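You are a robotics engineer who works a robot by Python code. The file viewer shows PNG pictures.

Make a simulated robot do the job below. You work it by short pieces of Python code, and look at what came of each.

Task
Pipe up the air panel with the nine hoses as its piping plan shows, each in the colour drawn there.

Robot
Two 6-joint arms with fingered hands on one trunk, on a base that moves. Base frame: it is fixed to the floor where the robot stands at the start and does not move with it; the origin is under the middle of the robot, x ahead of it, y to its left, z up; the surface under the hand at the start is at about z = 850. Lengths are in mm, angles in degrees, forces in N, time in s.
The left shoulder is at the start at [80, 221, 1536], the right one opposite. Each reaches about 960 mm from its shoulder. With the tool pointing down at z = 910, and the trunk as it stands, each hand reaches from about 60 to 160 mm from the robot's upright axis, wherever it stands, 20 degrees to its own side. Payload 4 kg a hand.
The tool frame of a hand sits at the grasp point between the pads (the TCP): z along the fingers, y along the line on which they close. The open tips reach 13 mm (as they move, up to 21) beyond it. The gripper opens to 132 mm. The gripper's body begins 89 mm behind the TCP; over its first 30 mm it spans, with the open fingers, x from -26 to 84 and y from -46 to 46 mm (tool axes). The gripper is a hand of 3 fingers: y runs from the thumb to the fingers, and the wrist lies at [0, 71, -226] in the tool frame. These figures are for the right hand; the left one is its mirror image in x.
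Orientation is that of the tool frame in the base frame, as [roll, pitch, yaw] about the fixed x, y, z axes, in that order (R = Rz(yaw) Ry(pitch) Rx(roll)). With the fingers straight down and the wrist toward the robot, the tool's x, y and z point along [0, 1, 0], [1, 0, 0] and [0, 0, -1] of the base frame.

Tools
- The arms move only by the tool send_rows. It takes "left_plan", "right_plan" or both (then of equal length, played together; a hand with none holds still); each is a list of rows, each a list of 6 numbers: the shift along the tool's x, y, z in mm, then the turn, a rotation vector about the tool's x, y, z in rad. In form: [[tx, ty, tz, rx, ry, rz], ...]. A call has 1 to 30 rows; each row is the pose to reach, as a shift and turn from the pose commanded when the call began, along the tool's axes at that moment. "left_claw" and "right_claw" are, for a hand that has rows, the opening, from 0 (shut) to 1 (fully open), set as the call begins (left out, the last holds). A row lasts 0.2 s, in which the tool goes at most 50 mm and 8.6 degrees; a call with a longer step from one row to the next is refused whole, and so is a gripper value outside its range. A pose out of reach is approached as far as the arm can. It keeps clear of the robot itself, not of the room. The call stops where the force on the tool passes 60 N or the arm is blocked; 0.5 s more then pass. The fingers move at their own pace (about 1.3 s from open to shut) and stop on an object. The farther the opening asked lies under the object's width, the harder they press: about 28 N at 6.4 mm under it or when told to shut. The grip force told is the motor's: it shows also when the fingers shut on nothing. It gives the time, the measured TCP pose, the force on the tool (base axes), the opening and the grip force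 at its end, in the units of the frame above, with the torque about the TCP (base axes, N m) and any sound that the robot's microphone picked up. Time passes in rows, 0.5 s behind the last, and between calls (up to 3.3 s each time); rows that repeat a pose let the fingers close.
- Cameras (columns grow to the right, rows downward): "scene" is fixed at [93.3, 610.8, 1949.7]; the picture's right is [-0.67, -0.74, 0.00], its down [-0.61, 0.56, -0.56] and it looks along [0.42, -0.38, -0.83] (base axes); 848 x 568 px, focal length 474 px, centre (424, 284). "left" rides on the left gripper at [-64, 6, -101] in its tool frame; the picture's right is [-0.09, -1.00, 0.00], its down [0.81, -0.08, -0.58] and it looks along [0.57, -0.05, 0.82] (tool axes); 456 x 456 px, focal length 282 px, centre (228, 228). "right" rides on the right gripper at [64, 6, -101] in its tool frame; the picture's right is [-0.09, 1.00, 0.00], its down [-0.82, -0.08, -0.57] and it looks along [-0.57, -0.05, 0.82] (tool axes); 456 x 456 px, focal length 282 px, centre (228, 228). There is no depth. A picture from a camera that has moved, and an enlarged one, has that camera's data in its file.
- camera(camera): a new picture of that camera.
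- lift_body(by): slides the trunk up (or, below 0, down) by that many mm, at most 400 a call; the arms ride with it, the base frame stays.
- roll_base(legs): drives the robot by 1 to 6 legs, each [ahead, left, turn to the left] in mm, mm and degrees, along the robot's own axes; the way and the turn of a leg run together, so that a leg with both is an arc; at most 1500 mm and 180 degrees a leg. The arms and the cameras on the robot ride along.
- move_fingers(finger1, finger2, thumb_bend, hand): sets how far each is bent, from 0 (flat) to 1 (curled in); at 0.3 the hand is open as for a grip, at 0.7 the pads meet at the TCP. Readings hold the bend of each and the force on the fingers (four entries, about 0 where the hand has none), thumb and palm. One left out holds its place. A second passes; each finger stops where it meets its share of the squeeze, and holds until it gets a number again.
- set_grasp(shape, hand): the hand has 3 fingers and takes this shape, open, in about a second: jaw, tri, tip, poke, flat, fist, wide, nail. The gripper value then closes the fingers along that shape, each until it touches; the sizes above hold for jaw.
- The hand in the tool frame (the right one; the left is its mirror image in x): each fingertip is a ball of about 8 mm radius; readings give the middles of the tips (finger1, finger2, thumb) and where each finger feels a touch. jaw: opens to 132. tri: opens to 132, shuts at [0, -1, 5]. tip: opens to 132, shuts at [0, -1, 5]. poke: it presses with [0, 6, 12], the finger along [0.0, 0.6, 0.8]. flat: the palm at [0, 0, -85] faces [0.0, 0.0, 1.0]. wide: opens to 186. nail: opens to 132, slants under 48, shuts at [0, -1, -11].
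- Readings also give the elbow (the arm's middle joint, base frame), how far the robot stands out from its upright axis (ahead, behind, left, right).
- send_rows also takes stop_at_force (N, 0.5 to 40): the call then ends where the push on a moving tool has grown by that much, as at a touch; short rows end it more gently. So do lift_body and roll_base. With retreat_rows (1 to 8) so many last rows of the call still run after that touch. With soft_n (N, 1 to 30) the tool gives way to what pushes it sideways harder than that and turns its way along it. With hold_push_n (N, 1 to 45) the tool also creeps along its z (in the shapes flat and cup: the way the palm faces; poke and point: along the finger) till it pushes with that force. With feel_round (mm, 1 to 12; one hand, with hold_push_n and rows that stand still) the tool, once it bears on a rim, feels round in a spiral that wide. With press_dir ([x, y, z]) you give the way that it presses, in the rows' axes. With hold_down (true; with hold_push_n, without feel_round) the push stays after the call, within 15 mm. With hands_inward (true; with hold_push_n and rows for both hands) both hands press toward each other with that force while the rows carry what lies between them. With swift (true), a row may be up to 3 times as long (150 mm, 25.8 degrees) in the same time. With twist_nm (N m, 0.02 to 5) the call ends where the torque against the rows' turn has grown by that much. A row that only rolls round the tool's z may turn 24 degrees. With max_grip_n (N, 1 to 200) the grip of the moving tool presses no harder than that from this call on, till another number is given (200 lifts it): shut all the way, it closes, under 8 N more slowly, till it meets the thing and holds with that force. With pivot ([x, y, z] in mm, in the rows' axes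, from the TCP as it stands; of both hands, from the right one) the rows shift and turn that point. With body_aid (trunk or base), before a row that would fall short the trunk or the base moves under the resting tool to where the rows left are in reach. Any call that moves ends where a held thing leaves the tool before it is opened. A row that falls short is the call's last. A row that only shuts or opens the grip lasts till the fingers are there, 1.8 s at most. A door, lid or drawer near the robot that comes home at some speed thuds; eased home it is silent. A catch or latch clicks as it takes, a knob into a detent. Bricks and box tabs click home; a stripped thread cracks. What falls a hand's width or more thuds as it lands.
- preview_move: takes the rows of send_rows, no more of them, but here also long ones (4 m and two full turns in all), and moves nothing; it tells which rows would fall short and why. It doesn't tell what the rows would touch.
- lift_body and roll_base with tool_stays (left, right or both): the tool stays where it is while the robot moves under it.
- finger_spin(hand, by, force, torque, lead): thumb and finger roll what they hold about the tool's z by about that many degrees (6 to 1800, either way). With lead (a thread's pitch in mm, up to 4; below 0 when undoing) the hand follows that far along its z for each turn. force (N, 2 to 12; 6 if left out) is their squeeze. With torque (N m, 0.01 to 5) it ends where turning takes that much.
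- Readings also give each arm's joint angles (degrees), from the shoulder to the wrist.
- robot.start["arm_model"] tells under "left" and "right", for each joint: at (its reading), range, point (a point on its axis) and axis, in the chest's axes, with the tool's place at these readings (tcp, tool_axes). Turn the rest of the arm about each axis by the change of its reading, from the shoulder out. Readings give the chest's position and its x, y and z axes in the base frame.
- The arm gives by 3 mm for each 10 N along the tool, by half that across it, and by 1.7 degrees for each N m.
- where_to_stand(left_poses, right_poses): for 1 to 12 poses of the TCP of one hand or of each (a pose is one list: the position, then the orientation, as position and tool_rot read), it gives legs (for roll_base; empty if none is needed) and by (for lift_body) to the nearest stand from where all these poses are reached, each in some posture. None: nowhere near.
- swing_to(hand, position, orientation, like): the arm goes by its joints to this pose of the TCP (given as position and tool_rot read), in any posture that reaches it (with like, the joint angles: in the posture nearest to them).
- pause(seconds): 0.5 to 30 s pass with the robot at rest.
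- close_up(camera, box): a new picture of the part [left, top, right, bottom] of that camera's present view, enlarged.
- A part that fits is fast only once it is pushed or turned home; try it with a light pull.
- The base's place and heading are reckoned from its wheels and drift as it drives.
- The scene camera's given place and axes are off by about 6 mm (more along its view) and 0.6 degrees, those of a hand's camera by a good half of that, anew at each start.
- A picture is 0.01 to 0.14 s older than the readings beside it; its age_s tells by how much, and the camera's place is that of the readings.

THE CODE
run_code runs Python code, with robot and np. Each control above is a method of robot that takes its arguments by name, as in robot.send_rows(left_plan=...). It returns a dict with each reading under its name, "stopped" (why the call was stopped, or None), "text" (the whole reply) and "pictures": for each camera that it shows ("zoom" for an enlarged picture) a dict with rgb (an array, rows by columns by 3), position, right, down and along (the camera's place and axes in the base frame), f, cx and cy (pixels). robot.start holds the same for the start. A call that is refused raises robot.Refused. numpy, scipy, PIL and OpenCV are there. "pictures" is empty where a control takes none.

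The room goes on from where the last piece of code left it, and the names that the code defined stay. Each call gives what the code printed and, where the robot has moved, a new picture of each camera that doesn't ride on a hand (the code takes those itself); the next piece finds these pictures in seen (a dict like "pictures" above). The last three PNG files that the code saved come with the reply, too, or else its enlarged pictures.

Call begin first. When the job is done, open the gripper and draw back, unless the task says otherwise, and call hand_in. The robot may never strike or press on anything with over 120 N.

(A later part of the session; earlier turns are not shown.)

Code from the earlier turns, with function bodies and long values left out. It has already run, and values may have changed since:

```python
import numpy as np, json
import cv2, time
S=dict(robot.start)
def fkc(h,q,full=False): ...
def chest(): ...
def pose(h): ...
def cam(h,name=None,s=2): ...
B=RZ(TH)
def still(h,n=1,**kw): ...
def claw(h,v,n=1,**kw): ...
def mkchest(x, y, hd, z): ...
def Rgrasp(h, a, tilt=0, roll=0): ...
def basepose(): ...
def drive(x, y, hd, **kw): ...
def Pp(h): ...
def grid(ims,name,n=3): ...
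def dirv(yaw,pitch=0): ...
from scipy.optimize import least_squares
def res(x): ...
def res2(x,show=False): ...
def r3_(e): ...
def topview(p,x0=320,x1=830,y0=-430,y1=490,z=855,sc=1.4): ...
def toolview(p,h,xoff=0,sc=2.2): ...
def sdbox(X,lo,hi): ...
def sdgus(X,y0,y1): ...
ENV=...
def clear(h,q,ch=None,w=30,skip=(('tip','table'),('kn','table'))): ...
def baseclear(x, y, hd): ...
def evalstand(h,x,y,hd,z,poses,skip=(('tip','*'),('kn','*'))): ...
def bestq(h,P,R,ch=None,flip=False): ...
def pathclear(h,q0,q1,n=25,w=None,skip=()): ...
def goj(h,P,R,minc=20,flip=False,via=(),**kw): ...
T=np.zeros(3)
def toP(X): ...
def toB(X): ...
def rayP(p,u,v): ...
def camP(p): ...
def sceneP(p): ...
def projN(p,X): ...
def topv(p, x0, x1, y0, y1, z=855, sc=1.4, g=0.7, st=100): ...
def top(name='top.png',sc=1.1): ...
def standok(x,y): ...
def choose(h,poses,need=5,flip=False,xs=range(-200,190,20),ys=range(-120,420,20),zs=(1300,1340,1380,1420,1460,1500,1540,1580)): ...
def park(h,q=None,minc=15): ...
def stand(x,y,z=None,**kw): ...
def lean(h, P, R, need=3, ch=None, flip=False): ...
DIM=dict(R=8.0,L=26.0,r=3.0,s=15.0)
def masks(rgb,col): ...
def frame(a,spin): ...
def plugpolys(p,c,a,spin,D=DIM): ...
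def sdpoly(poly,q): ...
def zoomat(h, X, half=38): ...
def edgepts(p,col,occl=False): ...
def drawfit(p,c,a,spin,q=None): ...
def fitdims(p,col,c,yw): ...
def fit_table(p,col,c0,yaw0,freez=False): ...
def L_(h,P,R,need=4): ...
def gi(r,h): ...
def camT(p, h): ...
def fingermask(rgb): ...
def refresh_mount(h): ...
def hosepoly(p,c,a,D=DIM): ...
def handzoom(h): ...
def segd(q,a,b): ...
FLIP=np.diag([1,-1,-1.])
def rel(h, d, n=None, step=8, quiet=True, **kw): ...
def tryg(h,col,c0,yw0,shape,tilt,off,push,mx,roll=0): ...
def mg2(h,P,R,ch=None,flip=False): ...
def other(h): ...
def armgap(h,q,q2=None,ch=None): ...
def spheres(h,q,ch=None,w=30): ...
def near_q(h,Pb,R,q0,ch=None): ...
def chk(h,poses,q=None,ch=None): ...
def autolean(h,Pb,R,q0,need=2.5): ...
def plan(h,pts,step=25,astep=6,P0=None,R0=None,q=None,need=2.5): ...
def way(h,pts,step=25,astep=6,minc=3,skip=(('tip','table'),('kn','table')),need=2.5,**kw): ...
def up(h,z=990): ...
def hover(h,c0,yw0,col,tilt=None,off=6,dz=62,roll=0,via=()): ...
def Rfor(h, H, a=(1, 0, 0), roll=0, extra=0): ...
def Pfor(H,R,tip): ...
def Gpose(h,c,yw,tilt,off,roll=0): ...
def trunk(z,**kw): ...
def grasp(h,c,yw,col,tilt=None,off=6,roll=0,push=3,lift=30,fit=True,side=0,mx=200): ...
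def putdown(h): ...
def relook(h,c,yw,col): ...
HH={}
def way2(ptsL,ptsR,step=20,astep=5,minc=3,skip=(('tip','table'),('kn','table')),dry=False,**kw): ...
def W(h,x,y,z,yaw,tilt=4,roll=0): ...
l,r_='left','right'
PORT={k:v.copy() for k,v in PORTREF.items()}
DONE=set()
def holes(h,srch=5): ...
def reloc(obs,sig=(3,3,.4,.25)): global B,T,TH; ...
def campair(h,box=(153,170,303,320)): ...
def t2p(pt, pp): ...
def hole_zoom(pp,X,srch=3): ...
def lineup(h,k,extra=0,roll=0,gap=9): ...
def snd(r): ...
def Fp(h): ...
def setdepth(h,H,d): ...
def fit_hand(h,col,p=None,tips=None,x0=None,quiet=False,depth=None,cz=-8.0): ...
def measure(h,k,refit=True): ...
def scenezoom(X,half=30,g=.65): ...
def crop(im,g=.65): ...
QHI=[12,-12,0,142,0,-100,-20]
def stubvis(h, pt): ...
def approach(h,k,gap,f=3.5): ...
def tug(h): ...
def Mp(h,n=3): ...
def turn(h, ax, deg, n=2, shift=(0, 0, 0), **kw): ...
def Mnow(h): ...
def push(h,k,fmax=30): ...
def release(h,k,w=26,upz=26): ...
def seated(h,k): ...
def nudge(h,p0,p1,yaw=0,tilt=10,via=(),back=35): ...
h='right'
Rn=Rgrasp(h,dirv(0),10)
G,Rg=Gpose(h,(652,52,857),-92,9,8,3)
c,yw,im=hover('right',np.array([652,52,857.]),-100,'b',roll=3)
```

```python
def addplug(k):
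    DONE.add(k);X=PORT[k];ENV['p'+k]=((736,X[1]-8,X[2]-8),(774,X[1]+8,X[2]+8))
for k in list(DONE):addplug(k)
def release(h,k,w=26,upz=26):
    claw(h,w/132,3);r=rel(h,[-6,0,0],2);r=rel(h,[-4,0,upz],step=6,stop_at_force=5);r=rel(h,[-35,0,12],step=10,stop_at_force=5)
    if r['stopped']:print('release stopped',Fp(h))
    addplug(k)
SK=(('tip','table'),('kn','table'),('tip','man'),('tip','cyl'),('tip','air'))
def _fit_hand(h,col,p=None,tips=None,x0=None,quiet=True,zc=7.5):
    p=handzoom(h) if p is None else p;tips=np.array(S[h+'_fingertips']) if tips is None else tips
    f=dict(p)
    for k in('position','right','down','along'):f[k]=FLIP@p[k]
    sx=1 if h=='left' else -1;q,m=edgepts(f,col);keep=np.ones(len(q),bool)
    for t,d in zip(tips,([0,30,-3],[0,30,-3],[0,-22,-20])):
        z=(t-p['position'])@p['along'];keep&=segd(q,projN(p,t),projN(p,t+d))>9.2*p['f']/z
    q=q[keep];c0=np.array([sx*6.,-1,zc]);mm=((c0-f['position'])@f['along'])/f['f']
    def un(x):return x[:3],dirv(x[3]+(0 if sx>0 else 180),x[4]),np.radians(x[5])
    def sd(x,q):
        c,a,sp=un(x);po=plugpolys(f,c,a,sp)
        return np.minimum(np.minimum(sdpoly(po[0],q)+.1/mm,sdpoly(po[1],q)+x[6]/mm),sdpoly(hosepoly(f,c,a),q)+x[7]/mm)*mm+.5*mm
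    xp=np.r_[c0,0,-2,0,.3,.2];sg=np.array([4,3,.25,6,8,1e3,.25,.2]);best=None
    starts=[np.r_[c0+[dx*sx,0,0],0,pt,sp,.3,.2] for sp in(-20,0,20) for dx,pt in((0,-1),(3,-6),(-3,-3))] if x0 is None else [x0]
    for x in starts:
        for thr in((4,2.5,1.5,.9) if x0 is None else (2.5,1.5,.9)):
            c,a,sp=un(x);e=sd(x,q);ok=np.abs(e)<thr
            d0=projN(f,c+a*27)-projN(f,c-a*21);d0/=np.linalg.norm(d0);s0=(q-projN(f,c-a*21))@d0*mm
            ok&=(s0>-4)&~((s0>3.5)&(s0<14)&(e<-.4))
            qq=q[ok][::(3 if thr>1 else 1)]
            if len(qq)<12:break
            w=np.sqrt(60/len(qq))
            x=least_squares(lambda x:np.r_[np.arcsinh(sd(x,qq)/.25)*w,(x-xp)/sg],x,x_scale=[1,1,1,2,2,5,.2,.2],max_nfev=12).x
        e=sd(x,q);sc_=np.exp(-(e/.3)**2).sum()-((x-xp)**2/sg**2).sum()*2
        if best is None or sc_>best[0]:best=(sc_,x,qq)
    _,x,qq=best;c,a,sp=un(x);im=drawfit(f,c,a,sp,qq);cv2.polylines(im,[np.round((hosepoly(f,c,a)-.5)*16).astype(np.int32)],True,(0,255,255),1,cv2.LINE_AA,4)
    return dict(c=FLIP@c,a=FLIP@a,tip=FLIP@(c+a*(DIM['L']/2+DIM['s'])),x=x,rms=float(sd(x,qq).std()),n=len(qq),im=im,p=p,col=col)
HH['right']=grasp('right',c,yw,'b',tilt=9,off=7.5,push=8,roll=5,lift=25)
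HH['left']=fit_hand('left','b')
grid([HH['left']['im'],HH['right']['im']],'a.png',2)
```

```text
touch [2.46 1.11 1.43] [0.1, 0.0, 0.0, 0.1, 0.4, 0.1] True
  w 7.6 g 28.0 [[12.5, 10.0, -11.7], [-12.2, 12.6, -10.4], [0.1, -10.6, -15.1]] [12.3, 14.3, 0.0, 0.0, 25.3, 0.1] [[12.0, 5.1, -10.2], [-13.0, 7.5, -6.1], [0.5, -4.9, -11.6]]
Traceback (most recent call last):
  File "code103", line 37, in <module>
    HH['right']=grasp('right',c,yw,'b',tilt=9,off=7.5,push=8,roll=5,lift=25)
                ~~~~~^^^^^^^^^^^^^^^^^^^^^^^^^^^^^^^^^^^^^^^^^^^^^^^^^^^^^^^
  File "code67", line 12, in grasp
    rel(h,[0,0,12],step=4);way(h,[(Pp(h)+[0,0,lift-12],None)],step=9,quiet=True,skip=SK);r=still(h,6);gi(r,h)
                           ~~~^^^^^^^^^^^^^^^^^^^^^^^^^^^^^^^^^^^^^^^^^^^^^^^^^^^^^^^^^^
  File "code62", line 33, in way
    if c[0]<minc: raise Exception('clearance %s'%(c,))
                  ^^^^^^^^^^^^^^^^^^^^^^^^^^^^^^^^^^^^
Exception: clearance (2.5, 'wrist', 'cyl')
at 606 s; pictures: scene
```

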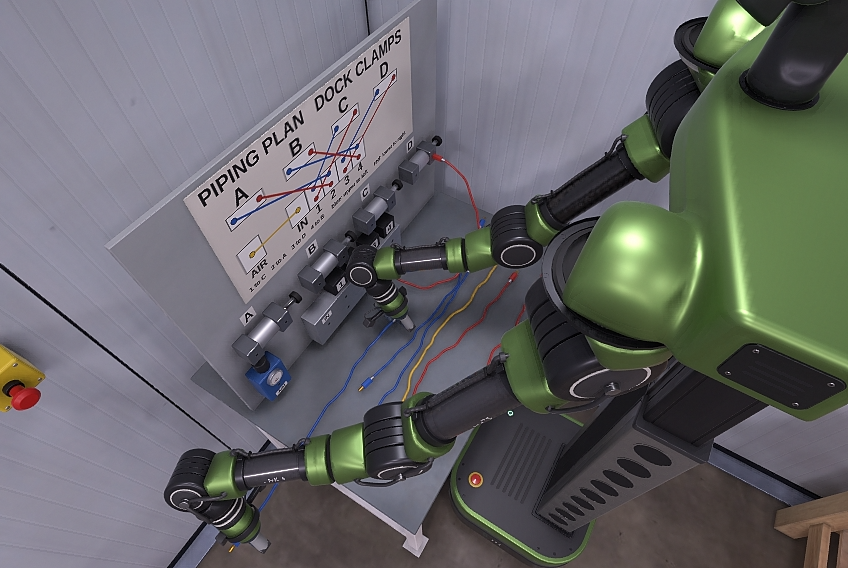

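```python
def grasp(h,c,yw,col,tilt=9,off=7.5,roll=0,push=8,lift=28,fit=True,side=0,mx=200,minc=2):
    G,Rg=Gpose(h,c,yw,tilt,off,roll);G=G+side*(B.T@Rg[:,1])
    way(h,[(G+[0,0,24],Rg),(G+[0,0,8],Rg)],step=14,skip=SK,need=.5,quiet=True,minc=minc);still(h,1)
    pt,pp=campair(h);Pc=(t2p(pt,pp)[0]+Pp(h))/2
    d=G-Pc;r=rel(h,[d[0],d[1],0],1) if np.hypot(d[0],d[1])>1 else None
    r=rel(h,[0,0,-14],step=1.5,stop_at_force=2.5);e=Pp(h)-G;print('touch',e,r[h+'_finger forces'],bool(r['stopped']))
    if e[2]>3.6 or not r['stopped']:print('ODD touch');return None
    r=claw(h,0,2,hold_push_n=push,max_grip_n=mx);r=still(h,1)
    rel(h,[0,0,12],step=4);way(h,[(Pp(h)+[-6,0,lift-12],None)],step=9,quiet=True,skip=SK,minc=-2);r=still(h,6);gi(r,h)
    return fit_hand(h,col) if fit else None
way2([W(l,625,625,915,88),W(l,615,590,940,80),W(l,625,460,960,55)],
     [W(r_,640,55,900,-92,6,8),W(r_,635,40,940,-80,4,5),W(r_,640,-10,970,-55)],minc=0)
trunk(1578)
way2([W(l,640,230,1030,15),W(l,660,70,1030,0)],[W(r_,660,-130,1090,-15),W(r_,680,-215,1100,0)])
for h in(l,r_):HH[h]=fit_hand(h,'b')
grid([HH['left']['im'],HH['right']['im'],cam('right')['rgb']],'a.png',3)
```

```text
way2 clear (23.3, 'wrist', 'cyl', 'right') gap 249 {'left': array([  18.24,    4.71,    0.  ,  100.27,  -38.46, -112.32,  -60.47]), 'right': array([ -28.5 ,   -2.13,    0.  ,  109.53,  -10.58, -112.38,   -5.47])}
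stop None [(array([624.4 , 457.95, 959.27]), 6.1, 28.4), (array([638.5 , -10.39, 969.27]), 6.2, 28.2)]
way2 clear (73.7, 'tip', 'cyl', 'right') gap 74 {'left': array([ -32.91,   10.88,    0.  ,   92.14,  -39.13, -112.49,  -65.62]), 'right': array([  -5.75,    9.57,    0.  ,  105.83,  -43.27, -109.74, -100.18])}
stop None [(array([ 661.62,   68.28, 1026.67]), 6.1, 28.0), (array([ 680.94, -214.56, 1099.17]), 6.2, 28.1)]
  in hand left : c [ 8.27  1.38 -8.  ] tip [35.41  0.69 -8.23] yaw 1.5 pitch 0.5 spin -46 rms 0.17 n 278
  in hand right : c [-8.1   1.46 -8.  ] tip [-35.15   0.78  -5.79] yaw -1.5 pitch -4.7 spin 36 rms 0.30 n 266
at 618 s; pictures: scene, a.png
```

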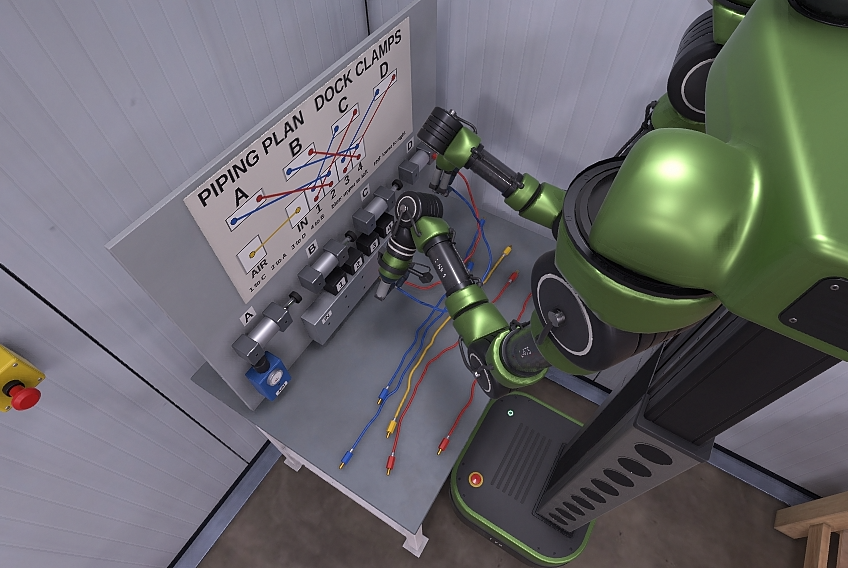

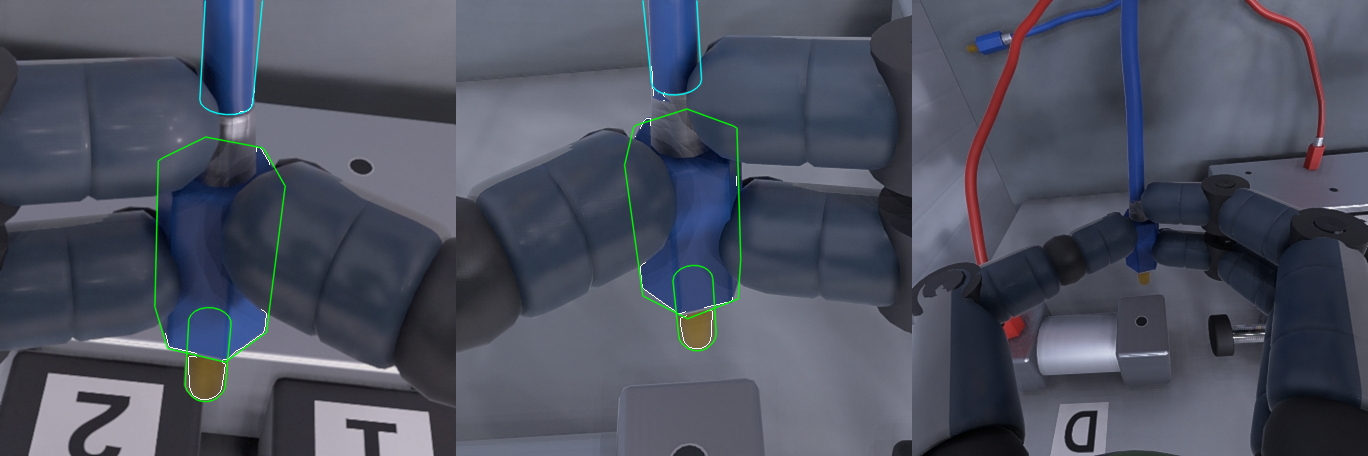

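```python
def leanof(h): return float(np.degrees(np.arcsin((B.T@pose(h)[1])[0,2])))
def push(h,k,fmax=26,minlean=-5):
    P0=Pp(h);snap=False;L=[];jam=0
    def lg(r):L.append('%.1f:%.0f(%.0f,%.0f|%.2f)%s'%((Pp(h)-P0)[0],-Fp(h)[0],Fp(h)[1],Fp(h)[2],Mnow(h)[1],'*' if snd(r) else ''))
    def give():
        F=Fp(h);d=np.sign(F)*np.clip(np.abs(F)-.7,0,4);return d[1]*.2,d[2]*.3
    for i in range(40):
        dy,dz=give();r=rel(h,[1.6,dy,dz],2);lg(r)
        if snd(r):print(snd(r));snap='snap' in snd(r)[0];break
        if r['stopped'] or Mnow(h)[1]<-.6:print('odd');break
        if -Fp(h)[0]>fmax:
            jam+=1
            if jam>3:break
            rel(h,[-4,0,0],2);F,M=Mp(h,2);m=M[1]+.004*F[0];L.append('JAM M %.2f %.2f'%(m,M[2]))
            ty=np.clip(m*25,-2,min(2,leanof(h)-minlean));tz=np.clip(M[2]*20,-1.5,1.5)
            r=turn(h,np.array([0,ty,tz])/max(np.hypot(ty,tz),1e-6),np.hypot(ty,tz));lg(r)
            if not snd(r):
                r=rel(h,[0,0,np.sign(m)*1.0],2);lg(r)
            if snd(r):print(snd(r));snap='snap' in snd(r)[0];break
    if snap:
        for i in range(4):
            if -Fp(h)[0]>14 or Mnow(h)[1]<-.6:break
            dy,dz=give();r=rel(h,[1.5,dy,dz],2);lg(r)
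    print(' push',' '.join(L),'TCP',Pp(h),'lean %.1f'%leanof(h));return snap
def align(h,k,n=4):
    es=[];ims=[]
    for i in range(n):
        tip,X,im=measure(h,k);e=X-tip;ims.append(im)
        if i and abs(e[1])<.5 and abs(e[2])<.7 or i==n-1:break
        g=1 if i==0 else .65;rel(h,[0,e[1]*g,e[2]*g],1);still(h,2)
    return e,ims
def insert(h,k,lean=None,roll=0,gap=10,sig=(1,1,.4,.08),minlean=-5,go=True):
    H=HH[h];ex=0 if lean is None else max(0,lean+H['x'][4]);R=Rfor(h,H,roll=roll,extra=ex)
    if go:
        way(h,[(Pfor(H,R,PORT[k]-[40,0,-3]),R)],step=15,need=1,quiet=True,skip=SK);still(h,1)
        ob=holes(h,6)
        if ob[1]:reloc([ob],sig)
    H=HH[h]=fit_hand(h,H['col'],x0=H['x'],quiet=True);ex=0 if lean is None else max(0,lean+H['x'][4]);R=Rfor(h,H,roll=roll,extra=ex)
    way(h,[(Pfor(H,R,PORT[k]-[gap,0,0]),R)],step=8,need=.5,quiet=True,skip=SK,minc=-1);still(h,2);ims=[]
    for tr in range(3):
        e,im=align(h,k);ims.append(im[-1])
        d1,d2,hid,im2=approach(h,k,e[0]);ims.append(im2)
        if hid>.9 or min(d1,d2)>7:break
        d=(d1+d2)/2;H=HH[h];setdepth(h,H,H['depth']-d*H['dfac']);print(' missed; tip moved by',-d*H['los'])
        rel(h,[-gap,0,0],3);still(h,2)
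    else:
        grid(ims,'a.png',min(len(ims),4));print('FAILED to enter');return False
    ok=push(h,k,minlean=minlean)
    if ok:ok=tug(h);print(' holds',ok)
    if ok:release(h,k);ims.append(seated(h,k))
    else:ims.append((255*(campair(h)[0]['rgb']/255)**.7).astype(np.uint8))
    grid([cv2.resize(i,(342,342),interpolation=cv2.INTER_AREA) for i in ims],'a.png',min(len(ims),5));return ok
print(insert('right','DL'))
```

```text
reloc [0.87 0.76 0.04 0.02] [['DL', 'u3', 'u4', 'l4']] res 0.4
 DL hole-map [-0.94 -1.63] r 3.75 sc 0.20 | tip-hole [-12.45  -1.5   -0.09] | yaw 0.1 pitch 0.3 | tip in tool [-35.19   0.86  -5.28]
 DL hole-map [-0.85  0.31] r 3.72 sc 0.22 | tip-hole [-10.56   0.19  -0.58] | yaw 0.3 pitch 0.3 | tip in tool [-35.19   0.87  -5.28]
 approach: stopped True travel [13.86  1.02 -0.1 ] beyond face 3.3 cam [2.64 0.6  0.96] F [-0.57 -0.87 -0.4 ] hidden 1.8 []
['heard: snap']
 push 0.1:5(-1,-0|-0.02) 0.4:5(-1,1|-0.04) 2.1:8(0,0|-0.01) 4.0:7(-2,1|-0.03) 4.2:12(-0,2|0.05) 4.5:17(-1,2|0.04) 4.6:17(-0,2|0.03) 5.0:20(-1,1|0.08) 6.7:21(-0,1|0.09) 7.9:24(0,1|0.15) 9.6:21(-0,2|0.14) 11.1:22(-1,2|0.15)* TCP [ 754.43 -223.11 1082.93] lean 5.6
 tug F [ 5.22  0.02 -0.5 ] moved [-0.56 -0.15  0.5 ]
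 holds True
True
at 645 s; pictures: scene, a.png
```

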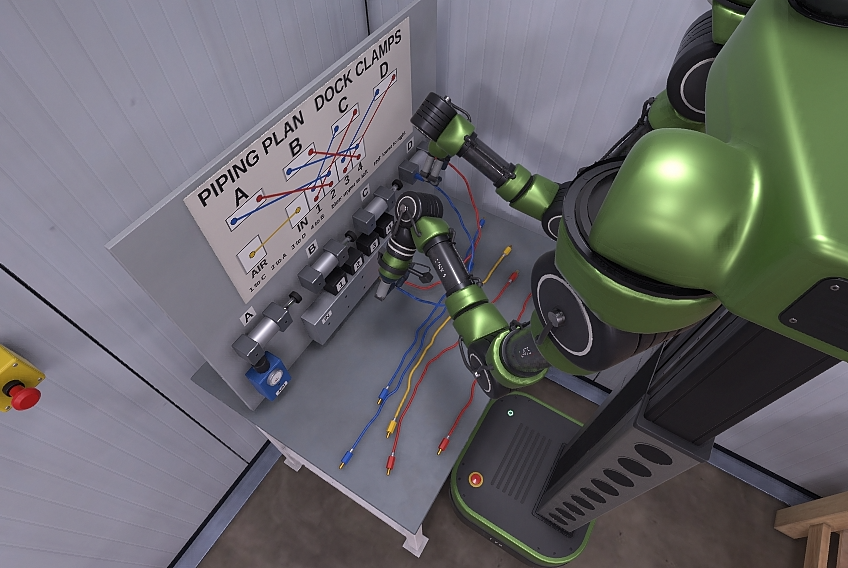

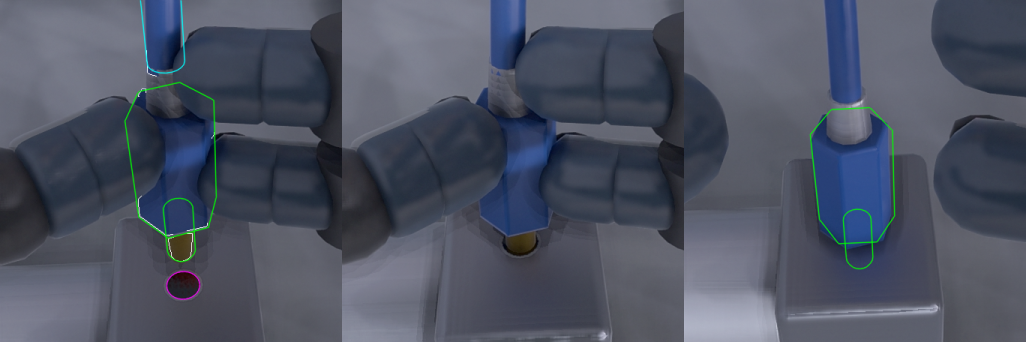

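```python
way('right',[W('right',670,-225,1190,0,15)],quiet=True);park('right',QHI)
def besttrunk(h,k,lean=5,roll=0,zs=range(1380,1590,10)):
    R=Rgrasp(h,dirv(0),lean,roll);P=PORT[k]-[19,0,8];b=basepose()
    return max((round(min(mg2(h,P,R,mkchest(*b,z)),mg2(h,P-[55,0,-3],R,mkchest(*b,z))),1),z) for z in zs)
m,z_=besttrunk('left','u3');print(m,z_)
way('left',[W('left',665,20,1040,0,7)],quiet=True);trunk(z_)
print(insert('left','u3',lean=4,minlean=3))
```

```text
5.2 1530
reloc [ 0.1  -1.12  0.2   0.  ] [['u2', 'u3']] res 1.6
 u3 hole-map [ 0.04 -0.13] r 3.76 sc 0.22 | tip-hole [-10.62  -0.23   0.41] | yaw -0.3 pitch 4.2 | tip in tool [35.55  0.66 -8.06]
 u3 hole-map [ 0.01 -0.1 ] r 3.75 sc 0.23 | tip-hole [-10.28  -0.34   0.44] | yaw -0.3 pitch 4.1 | tip in tool [35.53  0.64 -8.05]
 approach: stopped True travel [14.49 -0.01  0.8 ] beyond face 4.2 cam [ 2.72 -0.11  0.09] F [-1.82  0.54  0.  ] hidden 0.9 []
 missed; tip moved by [-3.47 -0.11  2.59]
 u3 hole-map [-0.6   0.94] r 3.72 sc 0.21 | tip-hole [-10.17  -0.43   3.34] | yaw -0.1 pitch 4.5 | tip in tool [ 32.38   0.87 -10.95]
 u3 hole-map [-0.45  0.31] r 3.71 sc 0.22 | tip-hole [-10.01   0.3    0.31] | yaw -0.2 pitch 4.5 | tip in tool [ 32.36   0.87 -10.94]
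 approach: stopped True travel [ 5.41 -0.04 -1.1 ] beyond face -4.6 cam [-4.89  0.78 -1.32] F [-1.87  0.03  0.2 ] hidden -3.0 []
 missed; tip moved by [ 4.75  0.16 -3.52]
 u3 hole-map [ 0.24 -0.43] r 3.85 sc 0.16 | tip-hole [-10.04   0.44  -3.38] | yaw -0.2 pitch 4.6 | tip in tool [36.85  0.54 -7.11]
 u3 hole-map [0.72 0.01] r 3.73 sc 0.23 | tip-hole [-9.56 -0.33 -0.1 ] | yaw -0.2 pitch 4.6 | tip in tool [36.88  0.56 -7.13]
 approach: stopped True travel [14.24 -0.14  1.1 ] beyond face 4.7 cam [ 3.61 -0.44  0.69] F [ 0.16  0.89 -0.2 ] hidden 1.2 []
['heard: snap']
 push 0.1:2(1,-1|0.01) 0.3:5(1,-2|-0.01) 0.1:6(0,-0|-0.02) 0.4:10(-1,-1|-0.03) 4.8:12(0,2|0.08) 4.9:14(1,0|0.04) 5.3:17(1,3|0.13) 4.1:20(1,4|0.12) 4.4:21(0,2|0.13) 4.6:21(-1,2|0.12) 6.6:24(1,2|0.13) 7.1:25(1,2|0.16) 8.6:25(-0,2|0.19) 14.8:22(-1,1|0.03)* TCP [757.69 -23.93 946.32] lean 4.4
 tug F [ 5.55 -1.33 -4.  ] moved [-2.85  0.95  1.3 ]
 holds False
False
at 688 s; pictures: scene, a.png
```

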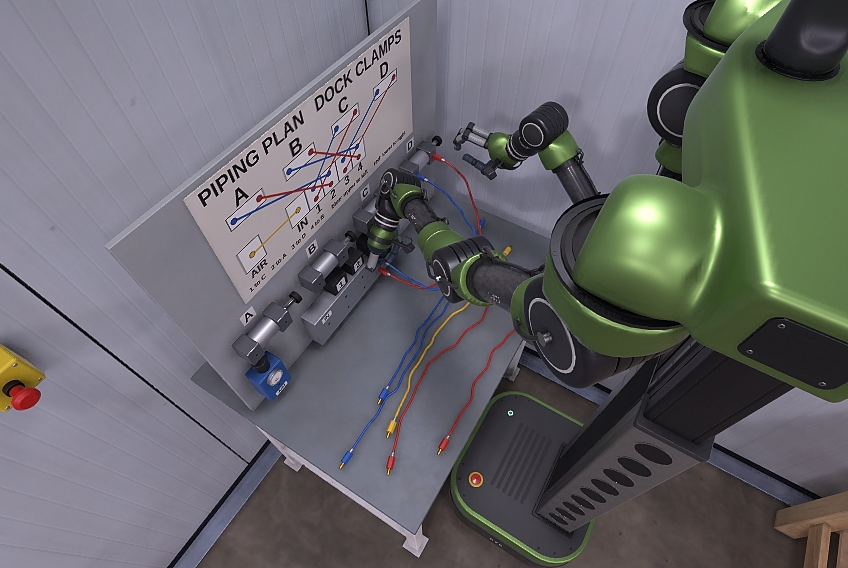

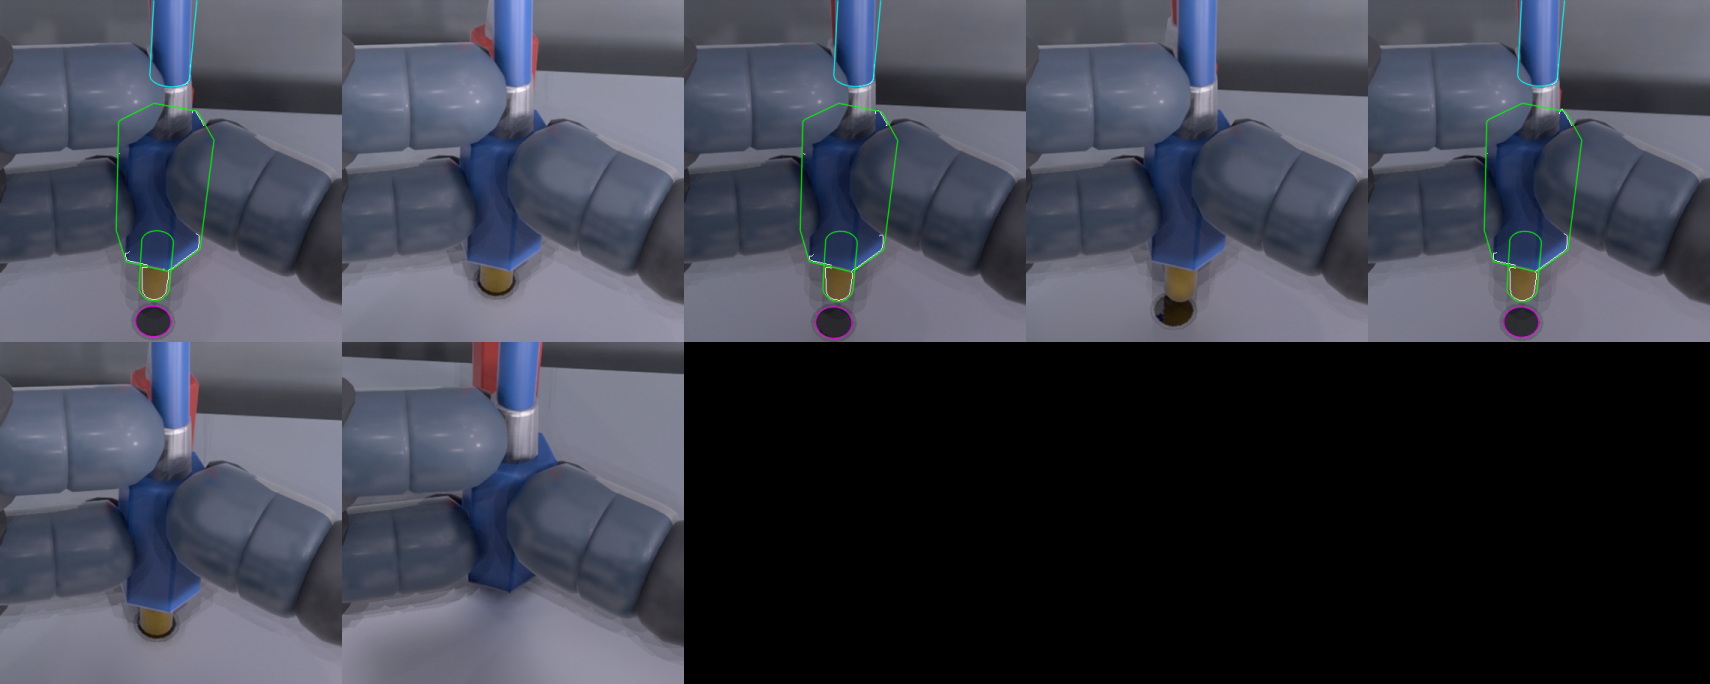

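```python
def tug(h):
    P0=Pp(h);F=-Fp(h)[0]
    if F>6:rel(h,[-(F-4)*.4,0,0],2)
    P1=Pp(h)
    for i in range(10):
        rel(h,[-1.2,0,0],2)
        if Fp(h)[0]>3.5 or (Pp(h)-P1)[0]<-4:break
    print(' tug F',Fp(h),'moved',Pp(h)-P1);ok=Fp(h)[0]>3.5 and (Pp(h)-P1)[0]>-3
    rel(h,[1.5,0,0],1);return ok
def insert(h,k,lean=None,roll=0,gap=10,sig=(1,1,.4,.08),minlean=-5,go=True,srch=6):
    H=HH[h];ex=0 if lean is None else max(0,lean+H['x'][4]);R=Rfor(h,H,roll=roll,extra=ex)
    if go:
        way(h,[(Pfor(H,R,PORT[k]-[40,0,-3]),R)],step=15,need=1,quiet=True,skip=SK);still(h,1)
        ob=holes(h,srch)
        if ob[1]:reloc([ob],sig)
    H=HH[h]=fit_hand(h,H['col'],x0=H['x'],quiet=True);ex=0 if lean is None else max(0,lean+H['x'][4]);R=Rfor(h,H,roll=roll,extra=ex)
    way(h,[(Pfor(H,R,PORT[k]-[gap,0,0]),R)],step=8,need=.5,quiet=True,skip=SK,minc=-1);still(h,2);ims=[]
    for tr in range(3):
        e,im=align(h,k);ims.append(im[-1])
        d1,d2,hid,im2=approach(h,k,e[0]);ims.append(im2)
        if hid>.5 or min(d1,d2)>7:break
        d=(d1+d2)/2;H=HH[h];setdepth(h,H,H['depth']-d*H['dfac']);print(' missed; tip moved by',-d*H['los'])
        rel(h,[-gap,0,0],3);still(h,2)
    else:
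        grid(ims[-2:],'a.png',2);print('FAILED to enter');return False
    ok=push(h,k,minlean=minlean)
    if ok:ok=tug(h);print(' holds',ok)
    if ok:release(h,k);ims.append(seated(h,k))
    else:ims.append((255*(campair(h)[0]['rgb']/255)**.7).astype(np.uint8))
    grid([cv2.resize(i,(342,342),interpolation=cv2.INTER_AREA) for i in ims[-3:]],'a.png',3);return ok
h='left';release(h,'u3');im=seated(h,'u3')
way('left',[W('left',660,30,1060,0,15)],quiet=True);trunk(1578);park('left',[50,-20,0,130,0,-105,0])
grid([im,crop(scenezoom(PORT['u3']-[10,0,20],24)['rgb'])],'a.png',2);top(sc=1.2);
```

```text
at 702 s; pictures: scene, a.png, top.png
```

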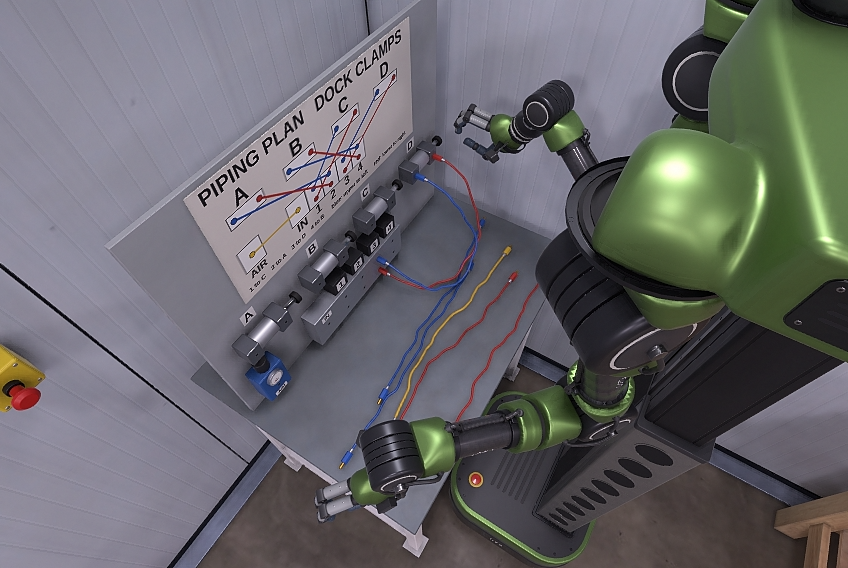

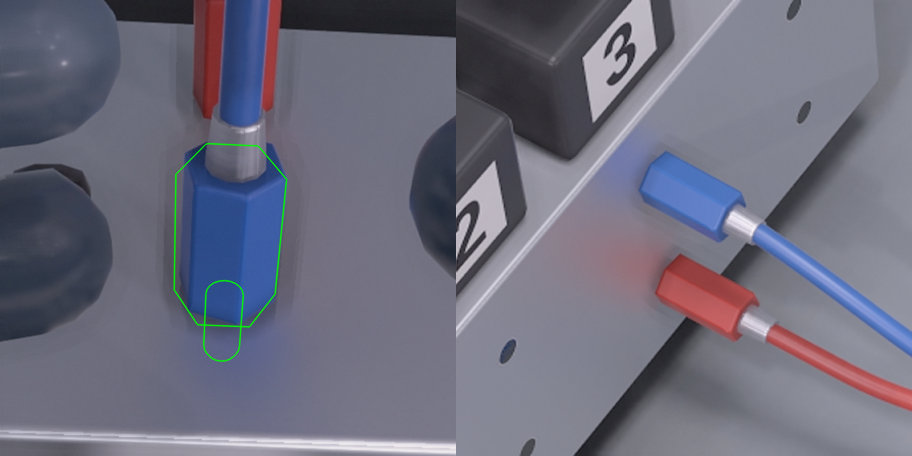

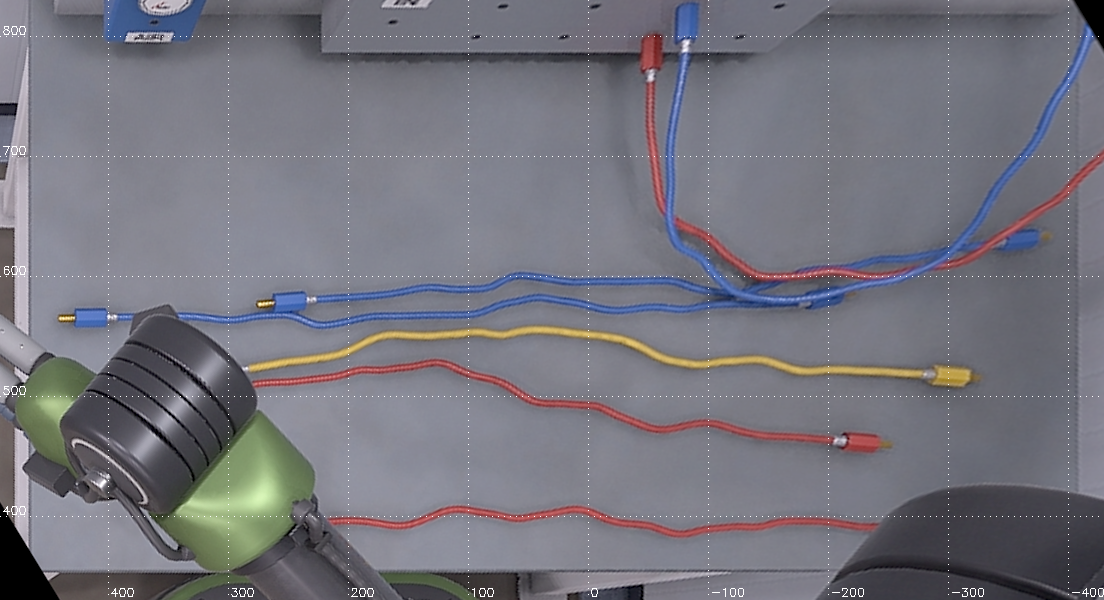

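```python
def spheres(h,q,ch=None,w=26):
    c,C=ch or chest();P,R,pts,axs=fkc(h,q,True);P=c+C@P;R=C@R;pts=c+pts@C.T;L=[];N=[]
    def add(n,X,r):L.append(np.r_[X,r]);N.append(n)
    add('shoulder',pts[1],80)
    for t in(.3,.5,.7,.85):add('upper',pts[1]+(pts[3]-pts[1])*t,60)
    add('elbow',pts[3],72);add('fore',(pts[3]+pts[4])/2,55)
    for t,r in((0,44),(.2,34),(.4,34),(.6,40),(.8,44)):add('fore',pts[4]+(pts[5]-pts[4])*t,r)
    for s in(0,-20,20):add('wrist',pts[5]+C@axs[5]*s,39)
    add('flange',pts[6],36);add('flange',(pts[6]+pts[5])/2,36)
    sx=-1 if h=='left' else 1;tp=w/2+8;k=(w-8)*.28;nail=S[h+'_shape']=='nail' and w<50
    H=[('body',(0,17,-118),29),('body',(0,-17,-118),29),('body',(0,0,-138),29),('cam',(sx*68,5,-112),20),('cam',(sx*45,0,-135),18)]
    if nail:
        H+=[('kn',(0,-55-k,-53),10),('kn',(0,-43-k/2,-72),10),('kn',(0,-tp-16,-31),9),('tip',(0,-tp,-13),8)]
        for x in(12,-12):H+=[('kn',(x,44+k,-45),10),('kn',(x,37+k/2,-68),10),('kn',(x,tp+25,-12),10),('tip',(x,tp,-11),8)]
    else:
        H+=[('kn',(0,-44-k*.8,-45),10),('kn',(0,-37-k*.4,-68),10),('kn',(0,-tp-12+max(0,w-30)*.1,-17),9),('tip',(0,-tp,4),8)]
        for x in(12,-12):H+=[('kn',(x,44+k*.8,-45),10),('kn',(x,37+k*.4,-68),10),('kn',(x,tp+17-max(0,w-30)*.14,-14),9),('tip',(x,tp,5),8)]
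    for n,X,r in H:add(n,P+R@np.array(X),r)
    L=np.array(L);L[:,:3]=(L[:,:3]-T)@B;return L,N
def choose2(req,need=4,xs=range(-200,190,20),ys=range(-120,420,20),zs=(1380,1420,1460,1500,1540,1578),sharez=True):
    # req: list of groups; each group is a list of (hand,P,R) that must share one trunk height
    b=basepose();c=[(0,b[0],b[1])]+[(60+np.hypot(x-b[0],y-b[1]),x,y) for x in xs for y in ys if standok(x,y)];c.sort();best=(-999,)
    for _,x,y in c:
        zz=[];m=1e9
        for g in req:
            mz=max((min(mg2(h,P,R,mkchest(x,y,b[2],z)) for h,P,R in g),z) for z in zs);zz.append(mz[1]);m=min(m,mz[0])
            if m<min(best[0],need):break
        if m>best[0]:best=(round(m,1),round(x),round(y),zz)
        if m>=need:break
    return best
def pickreq(h,c,yw,roll=0):
    G,Rg=Gpose(h,c,yw,9,7.5,roll);return [(h,G,Rg),(h,G+[0,0,10],Rg)]
def insreq(h,k,lean=4,roll=0):
    R=Rgrasp(h,dirv(0),lean,roll);P=PORT[k]-[19,0,8];return [(h,P,R),(h,P-[55,0,-3],R)]
pl_=pickreq('left',(479,372,857),109,-3);pr_=pickreq('right',(461,-228,857),-92,3)
print(choose2([pl_+pr_]));print(choose2([pl_,pr_]))
for ro in(15,-15):print(ro,B.T@Rgrasp('right',dirv(0),4,ro)[:,2])
print(choose2([insreq('left','AR',2),insreq('right','l2',5,-15)]))
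```

```text
(np.float64(4.2), 20, 60, [1578])
(np.float64(4.2), 20, 60, [1578, 1578])
15 [ 0.07  0.26 -0.96]
-15 [ 0.07 -0.26 -0.96]
(np.float64(4.4), 120, 120, [1578, 1460])
at 702 s; pictures: none, as the robot has not moved
```

```python
def pick(h,c0,yw0,col,roll=None,via=(),**kw):
    roll=(-3 if h=='left' else 3) if roll is None else roll
    c,yw,im=hover(h,np.array([c0[0],c0[1],857.]),yw0,col,roll=roll,via=via)
    if np.hypot(*(c[:2]-c0[:2]))>20:raise Exception('plug not where expected')
    H=grasp(h,c,yw,col,roll=roll,**kw)
    if H is None:grid([im,cam(h)['rgb']],'a.png',2);raise Exception('odd touch')
    HH[h]=H;H['timg']=im;return H
def show2(): grid([cv2.resize(i,(342,342),interpolation=cv2.INTER_AREA) for h in('left','right') for i in(HH[h].get('timg',HH[h]['im']),HH[h]['im'])],'a.png',4)
drive(20,60,0)
pick('right',np.array([461,-228.]),-92,'r')
pick('left',np.array([479,372.]),109,'r')
show2()
```

```text
drive None [23.82 57.29  0.14] [520.0, 290.0, 523.0, 325.0]
plug [ 460.53 -222.71  856.99] -94.3 {'n': 258, 'rms': 0.13, 'spin': -5, 'pitch': -2.0}
touch [1.04 0.59 0.89] [0.0, 0.0, 0.0, 0.0, 1.2, 0.1] True
  w 6.8 g 28.1 [[12.7, 10.5, -10.0], [-12.4, 12.9, -9.6], [-0.7, -9.0, -14.9]] [8.8, 13.1, 0.0, 0.0, 21.1, 0.0] [[11.0, 6.5, -9.6], [-12.1, 8.7, -7.4], [-0.9, -3.9, -10.1]]
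  in hand right : c [-8.05  1.7  -8.  ] tip [-35.04   0.27  -5.35] yaw -3.0 pitch -5.6 spin 47 rms 0.19 n 264
plug [477.8  372.36 856.99] 106.8 {'n': 234, 'rms': 0.13, 'spin': 4, 'pitch': -1.4}
touch [-0.15 -1.49  0.09] [0.0, 0.0, 0.1, 0.0, 1.4, 0.0] True
  w 7.5 g 27.7 [[-12.1, 11.6, -11.8], [11.9, 12.0, -11.1], [-0.5, -8.7, -16.0]] [8.3, 12.0, 0.0, 0.1, 20.6, 0.0] [[-11.0, 6.0, -10.6], [13.0, 8.5, -6.7], [1.9, -5.0, -10.4]]
  in hand left : c [ 7.5   1.47 -8.  ] tip [34.57  0.59 -6.18] yaw 1.9 pitch -3.8 spin 10 rms 0.13 n 235
at 732 s; pictures: scene, a.png
```

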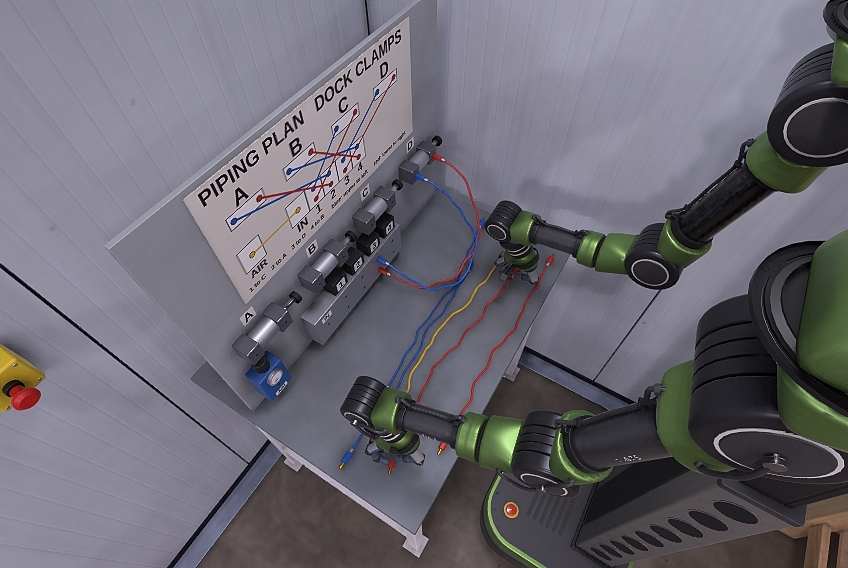

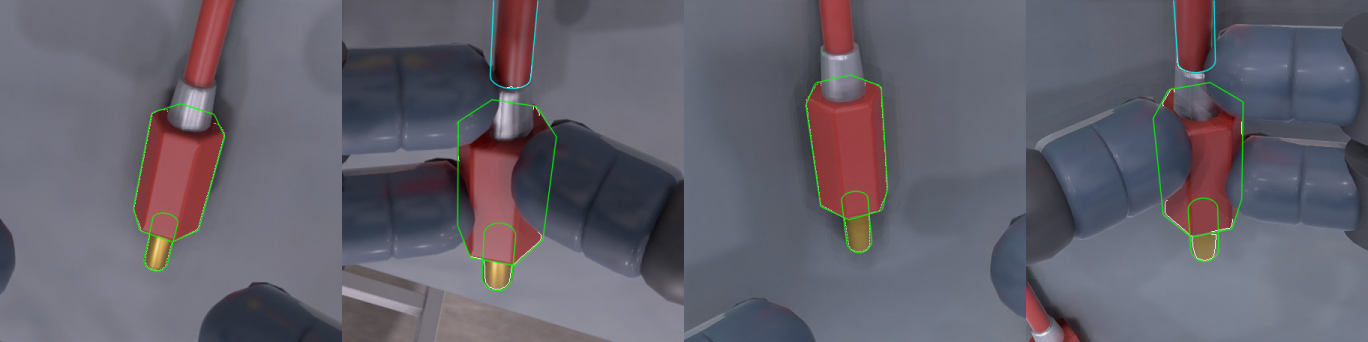

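```python
way2([W(l,472,360,950,98),W(l,480,350,1060,70),W(l,520,300,1100,25),W(l,560,230,1110,0)],
     [W(r_,458,-213,950,-90),W(r_,465,-170,1060,-70),W(r_,500,-70,1080,-25),W(r_,520,-10,1080,0)])
drive(120,120,0)
for h in(l,r_):HH[h]=fit_hand(h,'r',x0=HH[h]['x'])
print(insert('left','AR',sig=(4,4,.4,.3),srch=10))
```

```text
way2 clear (122.8, 'cam', 'table', 'right') gap 40 {'left': array([ -15.51,   12.1 ,    0.  ,  103.75,  -44.15, -112.33,  -90.18]), 'right': array([ -30.19,    5.79,    0.  ,  106.2 ,  -41.69, -112.24,  -69.61])}
stop None [(array([ 560.67,  229.29, 1111.62]), 7.7, 27.8), (array([ 520.44,  -10.23, 1081.32]), 6.5, 28.5)]
drive None [114.9  120.26   0.24] [557.0, 290.0, 308.0, 320.0]
  in hand left : c [ 7.56  1.43 -8.  ] tip [34.68  1.18 -6.83] yaw 0.5 pitch -2.5 spin 13 rms 0.28 n 276
  in hand right : c [-8.33  1.89 -8.  ] tip [-35.4    0.84  -6.13] yaw -2.2 pitch -4.0 spin 45 rms 0.13 n 261
reloc [-0.83  0.65  0.17  0.02] [['AR', 'AIR', 'u1', 'l1']] res 0.6
 AR hole-map [-0.03  0.56] r 3.71 sc 0.24 | tip-hole [-10.65  -0.1    0.52] | yaw 0.3 pitch -1.1 | tip in tool [34.7   1.16 -6.49]
 AR hole-map [0.46 1.54] r 3.67 sc 0.24 | tip-hole [-9.71  1.05 -0.93] | yaw 0.4 pitch -1.1 | tip in tool [34.7   1.16 -6.49]
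 AR hole-map [-0.06  0.85] r 3.67 sc 0.24 | tip-hole [-11.15  -0.03   0.85] | yaw 0.5 pitch -1.3 | tip in tool [34.69  1.15 -6.48]
 AR hole-map [0.05 0.6 ] r 3.67 sc 0.25 | tip-hole [-11.03  -0.3    1.09] | yaw 0.3 pitch -1.2 | tip in tool [34.7   1.16 -6.49]
 approach: stopped True travel [13.6   0.15 -0.1 ] beyond face 2.6 cam [ 2.63 -0.5   0.93] F [ 0.22  1.81 -2.8 ] hidden 1.0 []
['heard: snap']
 push 0.0:2(2,-3|-0.02) 0.2:2(0,-1|0.01) 2.1:4(-2,0|0.01) 5.3:4(-1,1|-0.02) 5.1:4(0,-1|-0.05) 6.5:7(0,0|-0.01) 5.6:10(1,0|0.00) 7.4:13(1,0|0.03) 7.9:16(1,1|0.04) 9.9:19(2,2|0.06) 13.2:16(0,3|0.10)* TCP [ 756.76  291.4  1081.46] lean 2.9
 tug F [ 5.66 -0.95 -0.2 ] moved [-0.41  0.02  0.2 ]
 holds True
True
at 768 s; pictures: scene, a.png
```

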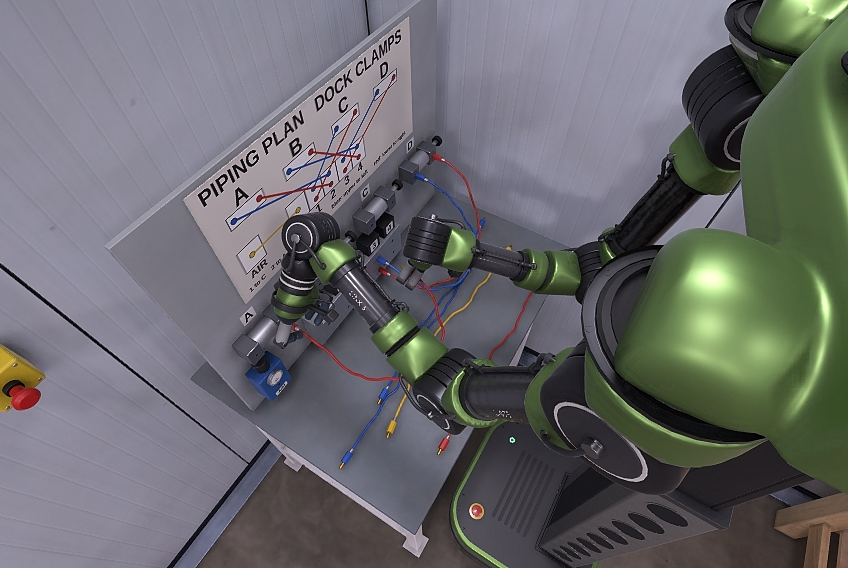

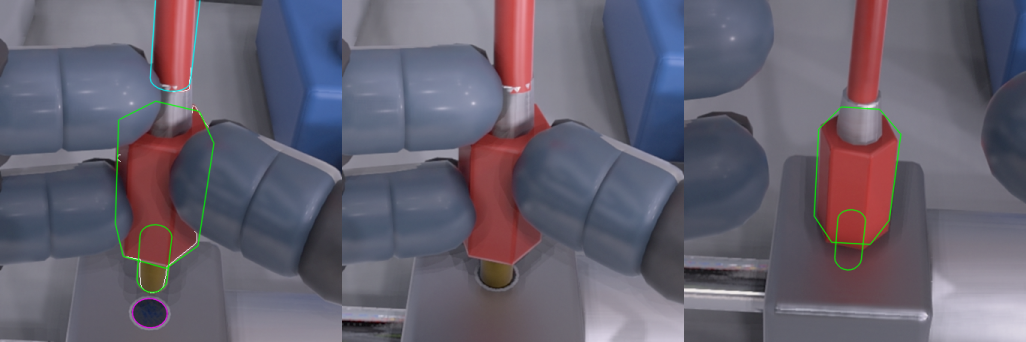

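```python
QLHI=[35,-12,0,142,0,-100,-20]
way('left',[W('left',670,310,1190,0,15)],quiet=True);park('left',QLHI)
h='right';m,z_=besttrunk(h,'l2',5,-15);print(m,z_)
way(h,[W(h,650,60,1090,0,7,-10)],quiet=True);trunk(z_)
R=Rfor(h,HH[h],roll=-15,extra=1);print(clear(h,bestq(h,Pfor(HH[h],R,PORT['l2']+[14,0,0]),R),w=8,skip=(('tip','*'),('kn','man'))))
print(insert(h,'l2',lean=5,roll=-15,minlean=4))
```

```text
5.4 1450
(-4.0, 'wrist', 'cyl')
reloc [ 0.62 -0.92 -0.32 -0.  ] [['u2', 'l2']] res 0.4
 l2 hole-map [0.68 0.88] r 3.69 sc 0.25 | tip-hole [-11.27  -0.56  -2.54] | yaw 0.6 pitch 2.1 | tip in tool [-35.38   1.28  -6.51]
 l2 hole-map [ 0.38 -0.38] r 3.72 sc 0.23 | tip-hole [-11.75  -0.44   1.14] | yaw 0.5 pitch 2.4 | tip in tool [-35.45   1.21  -6.55]
 l2 hole-map [0.12 0.4 ] r 3.67 sc 0.24 | tip-hole [-9.85 -0.39 -0.7 ] | yaw 0.6 pitch 2.4 | tip in tool [-35.55   1.25  -6.62]
 approach: stopped True travel [14.04  0.23  0.2 ] beyond face 4.2 cam [ 3.57  0.36 -0.44] F [1.03 0.32 0.9 ] hidden 1.6 []
odd
 push 0.1:1(1,-0|-0.03) 0.4:7(1,-0|-0.00) 1.5:8(1,1|-0.00) 3.3:9(1,2|0.03) 3.5:12(1,2|0.07) 3.7:16(1,1|0.06) 4.4:18(1,3|0.10) 4.8:20(1,0|0.05) 6.9:23(2,1|0.08) 6.5:23(2,-0|0.06) 7.1:26(1,1|0.12) 6.9:27(-1,3|0.13) JAM M 0.02 -0.08 8.2:4(2,-2|-0.03) 8.1:0(2,-1|0.01) 7.9:-2(2,-2|0.01) 7.9:3(3,-4|-0.04) 8.6:10(4,-5|-0.01) 8.7:13(3,-3|0.04) 9.0:12(4,-5|0.04) 8.2:12(3,-3|0.01) 8.9:4(1,2|0.09) TCP [752.9   42.37 899.58] lean 4.0
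False
at 804 s; hardest press of base, trunk or arm so far: 68 N; pictures: scene, a.png
```

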